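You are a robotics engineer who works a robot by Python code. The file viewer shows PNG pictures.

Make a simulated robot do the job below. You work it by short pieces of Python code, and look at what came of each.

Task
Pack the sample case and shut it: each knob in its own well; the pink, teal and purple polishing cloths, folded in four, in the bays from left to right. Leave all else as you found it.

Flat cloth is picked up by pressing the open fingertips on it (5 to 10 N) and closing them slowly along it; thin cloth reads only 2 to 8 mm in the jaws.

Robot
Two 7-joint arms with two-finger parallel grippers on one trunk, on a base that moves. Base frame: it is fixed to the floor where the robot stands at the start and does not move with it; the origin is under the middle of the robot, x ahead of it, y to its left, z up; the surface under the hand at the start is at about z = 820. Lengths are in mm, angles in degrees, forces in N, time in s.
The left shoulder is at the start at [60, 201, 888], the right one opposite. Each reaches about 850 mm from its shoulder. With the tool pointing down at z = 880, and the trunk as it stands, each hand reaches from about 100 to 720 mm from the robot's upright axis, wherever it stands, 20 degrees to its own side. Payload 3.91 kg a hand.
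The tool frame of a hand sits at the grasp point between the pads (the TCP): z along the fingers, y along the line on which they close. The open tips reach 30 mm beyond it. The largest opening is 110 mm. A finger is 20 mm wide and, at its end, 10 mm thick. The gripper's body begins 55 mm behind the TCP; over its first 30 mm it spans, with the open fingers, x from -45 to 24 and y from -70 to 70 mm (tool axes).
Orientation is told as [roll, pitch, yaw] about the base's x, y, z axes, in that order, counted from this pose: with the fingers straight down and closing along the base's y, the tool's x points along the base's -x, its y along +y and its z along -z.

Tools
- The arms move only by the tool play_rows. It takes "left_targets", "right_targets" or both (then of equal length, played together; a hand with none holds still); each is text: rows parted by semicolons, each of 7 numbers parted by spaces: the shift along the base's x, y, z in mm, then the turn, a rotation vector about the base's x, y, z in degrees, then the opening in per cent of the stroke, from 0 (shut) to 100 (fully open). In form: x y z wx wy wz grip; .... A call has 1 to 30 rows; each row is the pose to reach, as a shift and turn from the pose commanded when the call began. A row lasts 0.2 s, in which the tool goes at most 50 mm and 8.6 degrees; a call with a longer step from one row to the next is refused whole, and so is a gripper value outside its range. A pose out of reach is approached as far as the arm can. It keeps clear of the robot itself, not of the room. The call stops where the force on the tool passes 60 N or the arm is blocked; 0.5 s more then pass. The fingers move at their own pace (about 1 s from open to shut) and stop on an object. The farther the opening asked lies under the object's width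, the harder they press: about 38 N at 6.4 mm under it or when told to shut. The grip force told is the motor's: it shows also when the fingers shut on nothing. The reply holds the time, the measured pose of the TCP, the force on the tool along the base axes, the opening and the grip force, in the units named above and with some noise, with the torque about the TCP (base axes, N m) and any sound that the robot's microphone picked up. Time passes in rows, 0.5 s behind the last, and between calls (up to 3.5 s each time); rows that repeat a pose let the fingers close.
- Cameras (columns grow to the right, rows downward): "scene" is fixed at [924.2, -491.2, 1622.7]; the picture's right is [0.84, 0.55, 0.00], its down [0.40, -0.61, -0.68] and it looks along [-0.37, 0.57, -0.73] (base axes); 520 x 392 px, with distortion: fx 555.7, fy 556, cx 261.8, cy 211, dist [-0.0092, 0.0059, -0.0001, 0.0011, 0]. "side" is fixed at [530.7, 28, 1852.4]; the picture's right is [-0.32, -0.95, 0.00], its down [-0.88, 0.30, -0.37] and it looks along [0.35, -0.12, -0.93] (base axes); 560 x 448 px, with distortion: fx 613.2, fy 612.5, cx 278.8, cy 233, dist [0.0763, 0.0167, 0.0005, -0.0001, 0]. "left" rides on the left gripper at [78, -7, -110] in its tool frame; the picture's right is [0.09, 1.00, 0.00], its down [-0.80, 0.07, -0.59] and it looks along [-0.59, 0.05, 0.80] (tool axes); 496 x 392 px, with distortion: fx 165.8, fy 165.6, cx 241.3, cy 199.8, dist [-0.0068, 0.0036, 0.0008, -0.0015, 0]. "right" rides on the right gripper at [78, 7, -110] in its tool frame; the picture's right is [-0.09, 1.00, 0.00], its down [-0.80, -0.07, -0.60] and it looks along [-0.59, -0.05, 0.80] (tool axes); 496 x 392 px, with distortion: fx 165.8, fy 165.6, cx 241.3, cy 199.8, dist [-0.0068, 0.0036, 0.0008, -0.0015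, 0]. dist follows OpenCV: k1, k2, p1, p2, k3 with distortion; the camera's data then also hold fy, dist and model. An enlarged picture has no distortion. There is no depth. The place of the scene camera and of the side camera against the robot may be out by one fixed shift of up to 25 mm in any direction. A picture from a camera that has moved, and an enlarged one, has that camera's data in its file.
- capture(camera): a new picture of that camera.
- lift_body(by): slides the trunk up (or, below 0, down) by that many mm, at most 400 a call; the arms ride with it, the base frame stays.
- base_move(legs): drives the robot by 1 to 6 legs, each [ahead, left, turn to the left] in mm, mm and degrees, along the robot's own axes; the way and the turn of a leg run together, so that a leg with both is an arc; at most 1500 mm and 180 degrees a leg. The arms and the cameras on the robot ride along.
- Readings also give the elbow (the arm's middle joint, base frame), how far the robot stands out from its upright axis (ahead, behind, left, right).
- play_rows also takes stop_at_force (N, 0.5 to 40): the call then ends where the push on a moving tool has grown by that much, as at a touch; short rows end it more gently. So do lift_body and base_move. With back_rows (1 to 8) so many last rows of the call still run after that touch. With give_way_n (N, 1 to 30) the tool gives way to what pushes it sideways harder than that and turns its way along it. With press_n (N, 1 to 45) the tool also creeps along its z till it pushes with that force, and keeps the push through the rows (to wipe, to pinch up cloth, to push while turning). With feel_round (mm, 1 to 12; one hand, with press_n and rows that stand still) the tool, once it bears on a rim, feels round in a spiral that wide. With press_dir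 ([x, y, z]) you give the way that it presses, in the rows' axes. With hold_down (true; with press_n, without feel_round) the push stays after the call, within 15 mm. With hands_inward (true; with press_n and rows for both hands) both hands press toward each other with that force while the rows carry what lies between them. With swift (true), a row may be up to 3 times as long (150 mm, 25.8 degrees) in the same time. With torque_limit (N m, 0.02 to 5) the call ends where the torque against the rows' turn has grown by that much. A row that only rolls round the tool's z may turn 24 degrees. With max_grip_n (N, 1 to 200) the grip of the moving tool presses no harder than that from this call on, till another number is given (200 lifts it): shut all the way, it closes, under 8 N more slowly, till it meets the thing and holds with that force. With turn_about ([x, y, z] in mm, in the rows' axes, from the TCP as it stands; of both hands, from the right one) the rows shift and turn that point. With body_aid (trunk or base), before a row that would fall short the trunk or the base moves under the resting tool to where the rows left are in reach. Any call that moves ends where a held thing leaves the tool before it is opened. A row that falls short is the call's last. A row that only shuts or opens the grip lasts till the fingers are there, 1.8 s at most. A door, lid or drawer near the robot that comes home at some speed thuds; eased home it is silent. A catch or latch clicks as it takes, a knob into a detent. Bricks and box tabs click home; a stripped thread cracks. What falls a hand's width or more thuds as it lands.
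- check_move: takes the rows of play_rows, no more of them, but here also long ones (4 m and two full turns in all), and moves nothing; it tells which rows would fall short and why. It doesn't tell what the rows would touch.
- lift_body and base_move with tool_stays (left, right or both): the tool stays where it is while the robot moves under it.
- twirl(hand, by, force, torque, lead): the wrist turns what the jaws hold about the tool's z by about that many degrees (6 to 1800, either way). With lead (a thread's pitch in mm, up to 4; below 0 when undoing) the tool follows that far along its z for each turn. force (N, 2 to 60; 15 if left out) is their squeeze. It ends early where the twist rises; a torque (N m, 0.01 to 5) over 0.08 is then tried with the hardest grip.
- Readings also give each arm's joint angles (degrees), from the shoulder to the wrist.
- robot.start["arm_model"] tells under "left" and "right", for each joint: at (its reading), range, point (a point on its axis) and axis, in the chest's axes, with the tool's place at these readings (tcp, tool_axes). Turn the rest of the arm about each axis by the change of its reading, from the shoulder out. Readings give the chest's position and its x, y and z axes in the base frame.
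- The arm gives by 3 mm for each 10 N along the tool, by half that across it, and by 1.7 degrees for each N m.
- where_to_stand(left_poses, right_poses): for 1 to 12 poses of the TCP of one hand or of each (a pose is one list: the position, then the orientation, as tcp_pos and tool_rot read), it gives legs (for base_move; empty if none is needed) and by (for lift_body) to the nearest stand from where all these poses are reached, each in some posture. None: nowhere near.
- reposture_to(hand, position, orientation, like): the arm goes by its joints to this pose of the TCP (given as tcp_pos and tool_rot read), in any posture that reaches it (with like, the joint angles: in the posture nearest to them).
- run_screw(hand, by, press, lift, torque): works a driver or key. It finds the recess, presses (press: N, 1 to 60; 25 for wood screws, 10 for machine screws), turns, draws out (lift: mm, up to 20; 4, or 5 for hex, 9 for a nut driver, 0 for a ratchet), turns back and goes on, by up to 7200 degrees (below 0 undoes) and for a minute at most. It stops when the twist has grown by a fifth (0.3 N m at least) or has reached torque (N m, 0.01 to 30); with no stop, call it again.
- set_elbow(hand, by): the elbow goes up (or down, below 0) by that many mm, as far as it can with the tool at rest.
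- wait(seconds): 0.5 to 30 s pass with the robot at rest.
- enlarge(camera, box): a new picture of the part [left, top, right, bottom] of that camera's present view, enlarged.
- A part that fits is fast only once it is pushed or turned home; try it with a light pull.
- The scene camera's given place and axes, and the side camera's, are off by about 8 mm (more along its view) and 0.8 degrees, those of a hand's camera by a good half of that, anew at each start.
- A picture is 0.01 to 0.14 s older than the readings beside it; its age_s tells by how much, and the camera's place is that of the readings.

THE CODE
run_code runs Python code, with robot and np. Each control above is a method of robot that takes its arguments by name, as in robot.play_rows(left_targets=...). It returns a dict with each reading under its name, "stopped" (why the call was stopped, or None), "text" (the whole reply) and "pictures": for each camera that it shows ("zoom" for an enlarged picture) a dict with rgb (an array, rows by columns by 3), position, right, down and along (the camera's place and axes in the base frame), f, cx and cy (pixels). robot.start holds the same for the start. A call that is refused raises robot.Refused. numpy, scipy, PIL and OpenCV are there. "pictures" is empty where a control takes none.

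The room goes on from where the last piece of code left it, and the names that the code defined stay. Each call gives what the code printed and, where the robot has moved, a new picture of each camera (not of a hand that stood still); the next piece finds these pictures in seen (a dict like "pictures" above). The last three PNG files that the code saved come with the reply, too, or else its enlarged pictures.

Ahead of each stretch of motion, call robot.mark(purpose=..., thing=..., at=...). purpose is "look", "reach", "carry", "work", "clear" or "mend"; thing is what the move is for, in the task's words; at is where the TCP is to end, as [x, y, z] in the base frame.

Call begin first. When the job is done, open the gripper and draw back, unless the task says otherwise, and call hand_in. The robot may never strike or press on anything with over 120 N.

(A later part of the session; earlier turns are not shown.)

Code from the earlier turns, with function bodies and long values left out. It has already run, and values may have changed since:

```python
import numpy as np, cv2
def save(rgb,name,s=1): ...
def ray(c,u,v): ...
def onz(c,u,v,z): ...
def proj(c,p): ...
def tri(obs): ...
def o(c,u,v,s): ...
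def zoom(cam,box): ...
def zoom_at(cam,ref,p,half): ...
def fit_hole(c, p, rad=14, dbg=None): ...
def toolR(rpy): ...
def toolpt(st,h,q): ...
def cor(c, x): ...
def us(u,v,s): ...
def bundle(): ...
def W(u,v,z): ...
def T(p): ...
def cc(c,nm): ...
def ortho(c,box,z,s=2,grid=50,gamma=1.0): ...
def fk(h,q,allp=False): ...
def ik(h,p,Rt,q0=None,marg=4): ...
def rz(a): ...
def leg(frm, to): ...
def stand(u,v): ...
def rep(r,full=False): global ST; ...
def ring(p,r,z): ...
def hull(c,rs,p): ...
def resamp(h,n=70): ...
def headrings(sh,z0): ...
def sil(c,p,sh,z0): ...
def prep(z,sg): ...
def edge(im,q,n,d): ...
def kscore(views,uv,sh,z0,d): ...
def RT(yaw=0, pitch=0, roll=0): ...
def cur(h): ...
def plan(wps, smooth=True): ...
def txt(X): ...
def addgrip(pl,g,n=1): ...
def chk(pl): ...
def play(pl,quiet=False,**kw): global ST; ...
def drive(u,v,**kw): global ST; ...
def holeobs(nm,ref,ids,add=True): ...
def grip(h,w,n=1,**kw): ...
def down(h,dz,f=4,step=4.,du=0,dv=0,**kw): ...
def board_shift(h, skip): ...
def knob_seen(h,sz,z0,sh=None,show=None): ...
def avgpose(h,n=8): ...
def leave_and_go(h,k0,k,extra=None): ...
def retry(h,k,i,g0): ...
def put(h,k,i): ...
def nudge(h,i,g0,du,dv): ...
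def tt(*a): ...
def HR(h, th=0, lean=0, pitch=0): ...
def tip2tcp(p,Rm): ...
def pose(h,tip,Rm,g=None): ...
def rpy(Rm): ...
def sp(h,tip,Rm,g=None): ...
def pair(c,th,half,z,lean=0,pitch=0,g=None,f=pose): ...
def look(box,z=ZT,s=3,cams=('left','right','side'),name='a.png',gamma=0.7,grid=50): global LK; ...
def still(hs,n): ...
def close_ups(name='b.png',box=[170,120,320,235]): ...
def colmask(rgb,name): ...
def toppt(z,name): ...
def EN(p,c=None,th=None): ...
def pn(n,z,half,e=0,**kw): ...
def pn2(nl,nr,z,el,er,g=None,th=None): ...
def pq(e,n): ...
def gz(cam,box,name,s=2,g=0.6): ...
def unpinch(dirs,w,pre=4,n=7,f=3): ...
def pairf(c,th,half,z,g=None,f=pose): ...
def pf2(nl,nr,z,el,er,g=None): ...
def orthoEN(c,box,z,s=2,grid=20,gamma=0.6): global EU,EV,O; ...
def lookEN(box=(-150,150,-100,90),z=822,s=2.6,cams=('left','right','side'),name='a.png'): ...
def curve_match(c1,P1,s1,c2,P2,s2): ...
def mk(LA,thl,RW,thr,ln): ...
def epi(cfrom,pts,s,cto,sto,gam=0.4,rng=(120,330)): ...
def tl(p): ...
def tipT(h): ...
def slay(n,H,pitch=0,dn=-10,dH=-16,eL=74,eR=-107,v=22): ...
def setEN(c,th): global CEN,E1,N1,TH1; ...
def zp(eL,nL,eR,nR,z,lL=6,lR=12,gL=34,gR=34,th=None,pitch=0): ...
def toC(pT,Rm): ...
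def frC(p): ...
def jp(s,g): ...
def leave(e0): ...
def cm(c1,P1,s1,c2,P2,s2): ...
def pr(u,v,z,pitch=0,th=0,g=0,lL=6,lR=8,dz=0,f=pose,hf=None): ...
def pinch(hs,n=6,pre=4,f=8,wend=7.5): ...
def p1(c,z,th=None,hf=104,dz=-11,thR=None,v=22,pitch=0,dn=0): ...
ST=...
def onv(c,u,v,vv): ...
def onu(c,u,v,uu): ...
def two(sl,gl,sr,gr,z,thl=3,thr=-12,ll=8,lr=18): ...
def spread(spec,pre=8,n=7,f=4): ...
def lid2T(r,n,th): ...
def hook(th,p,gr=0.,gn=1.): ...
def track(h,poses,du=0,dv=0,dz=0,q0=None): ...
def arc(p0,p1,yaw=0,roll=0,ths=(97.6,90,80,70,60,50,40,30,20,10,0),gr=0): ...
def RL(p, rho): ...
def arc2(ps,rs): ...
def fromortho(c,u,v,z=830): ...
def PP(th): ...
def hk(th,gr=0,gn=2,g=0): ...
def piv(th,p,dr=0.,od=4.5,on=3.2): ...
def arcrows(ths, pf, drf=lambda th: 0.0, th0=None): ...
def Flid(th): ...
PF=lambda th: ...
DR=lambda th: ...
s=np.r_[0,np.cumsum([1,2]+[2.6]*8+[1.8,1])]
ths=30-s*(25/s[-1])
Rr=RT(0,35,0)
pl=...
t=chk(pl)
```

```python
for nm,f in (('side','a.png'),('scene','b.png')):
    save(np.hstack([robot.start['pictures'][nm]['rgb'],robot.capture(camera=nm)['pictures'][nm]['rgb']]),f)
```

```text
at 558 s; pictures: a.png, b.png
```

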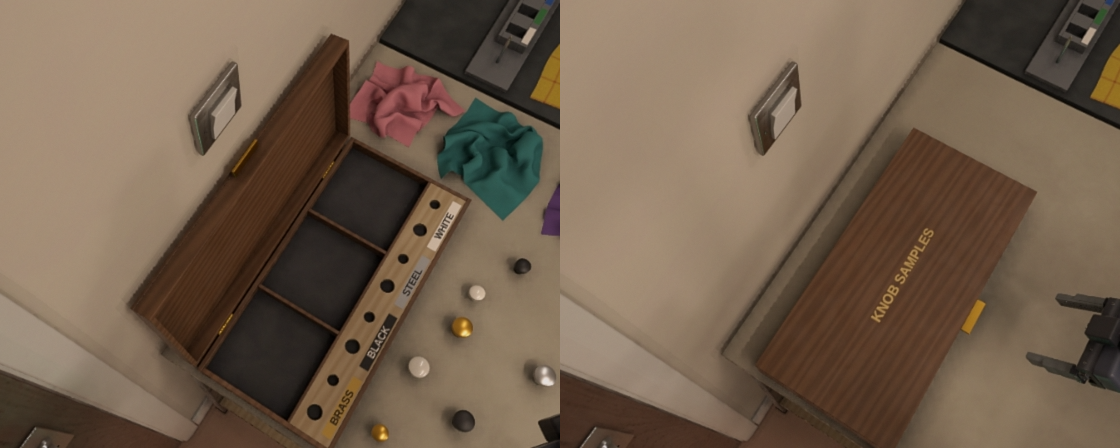

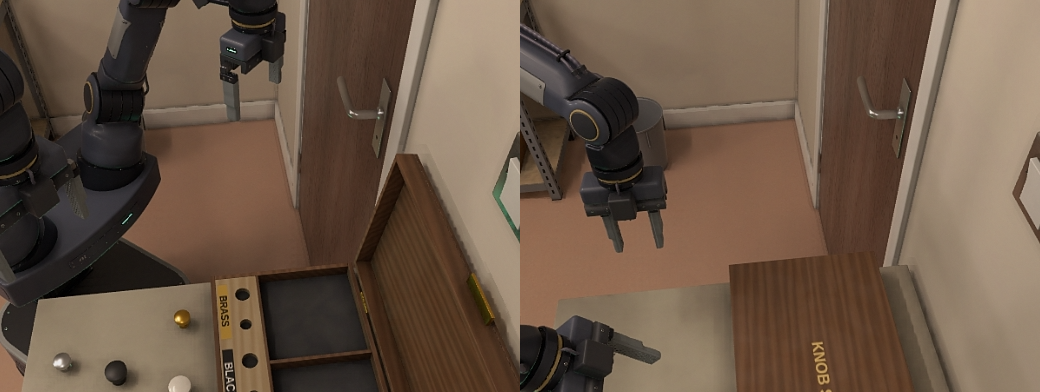

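Request:
hand_in()

```text
Handed in.
```

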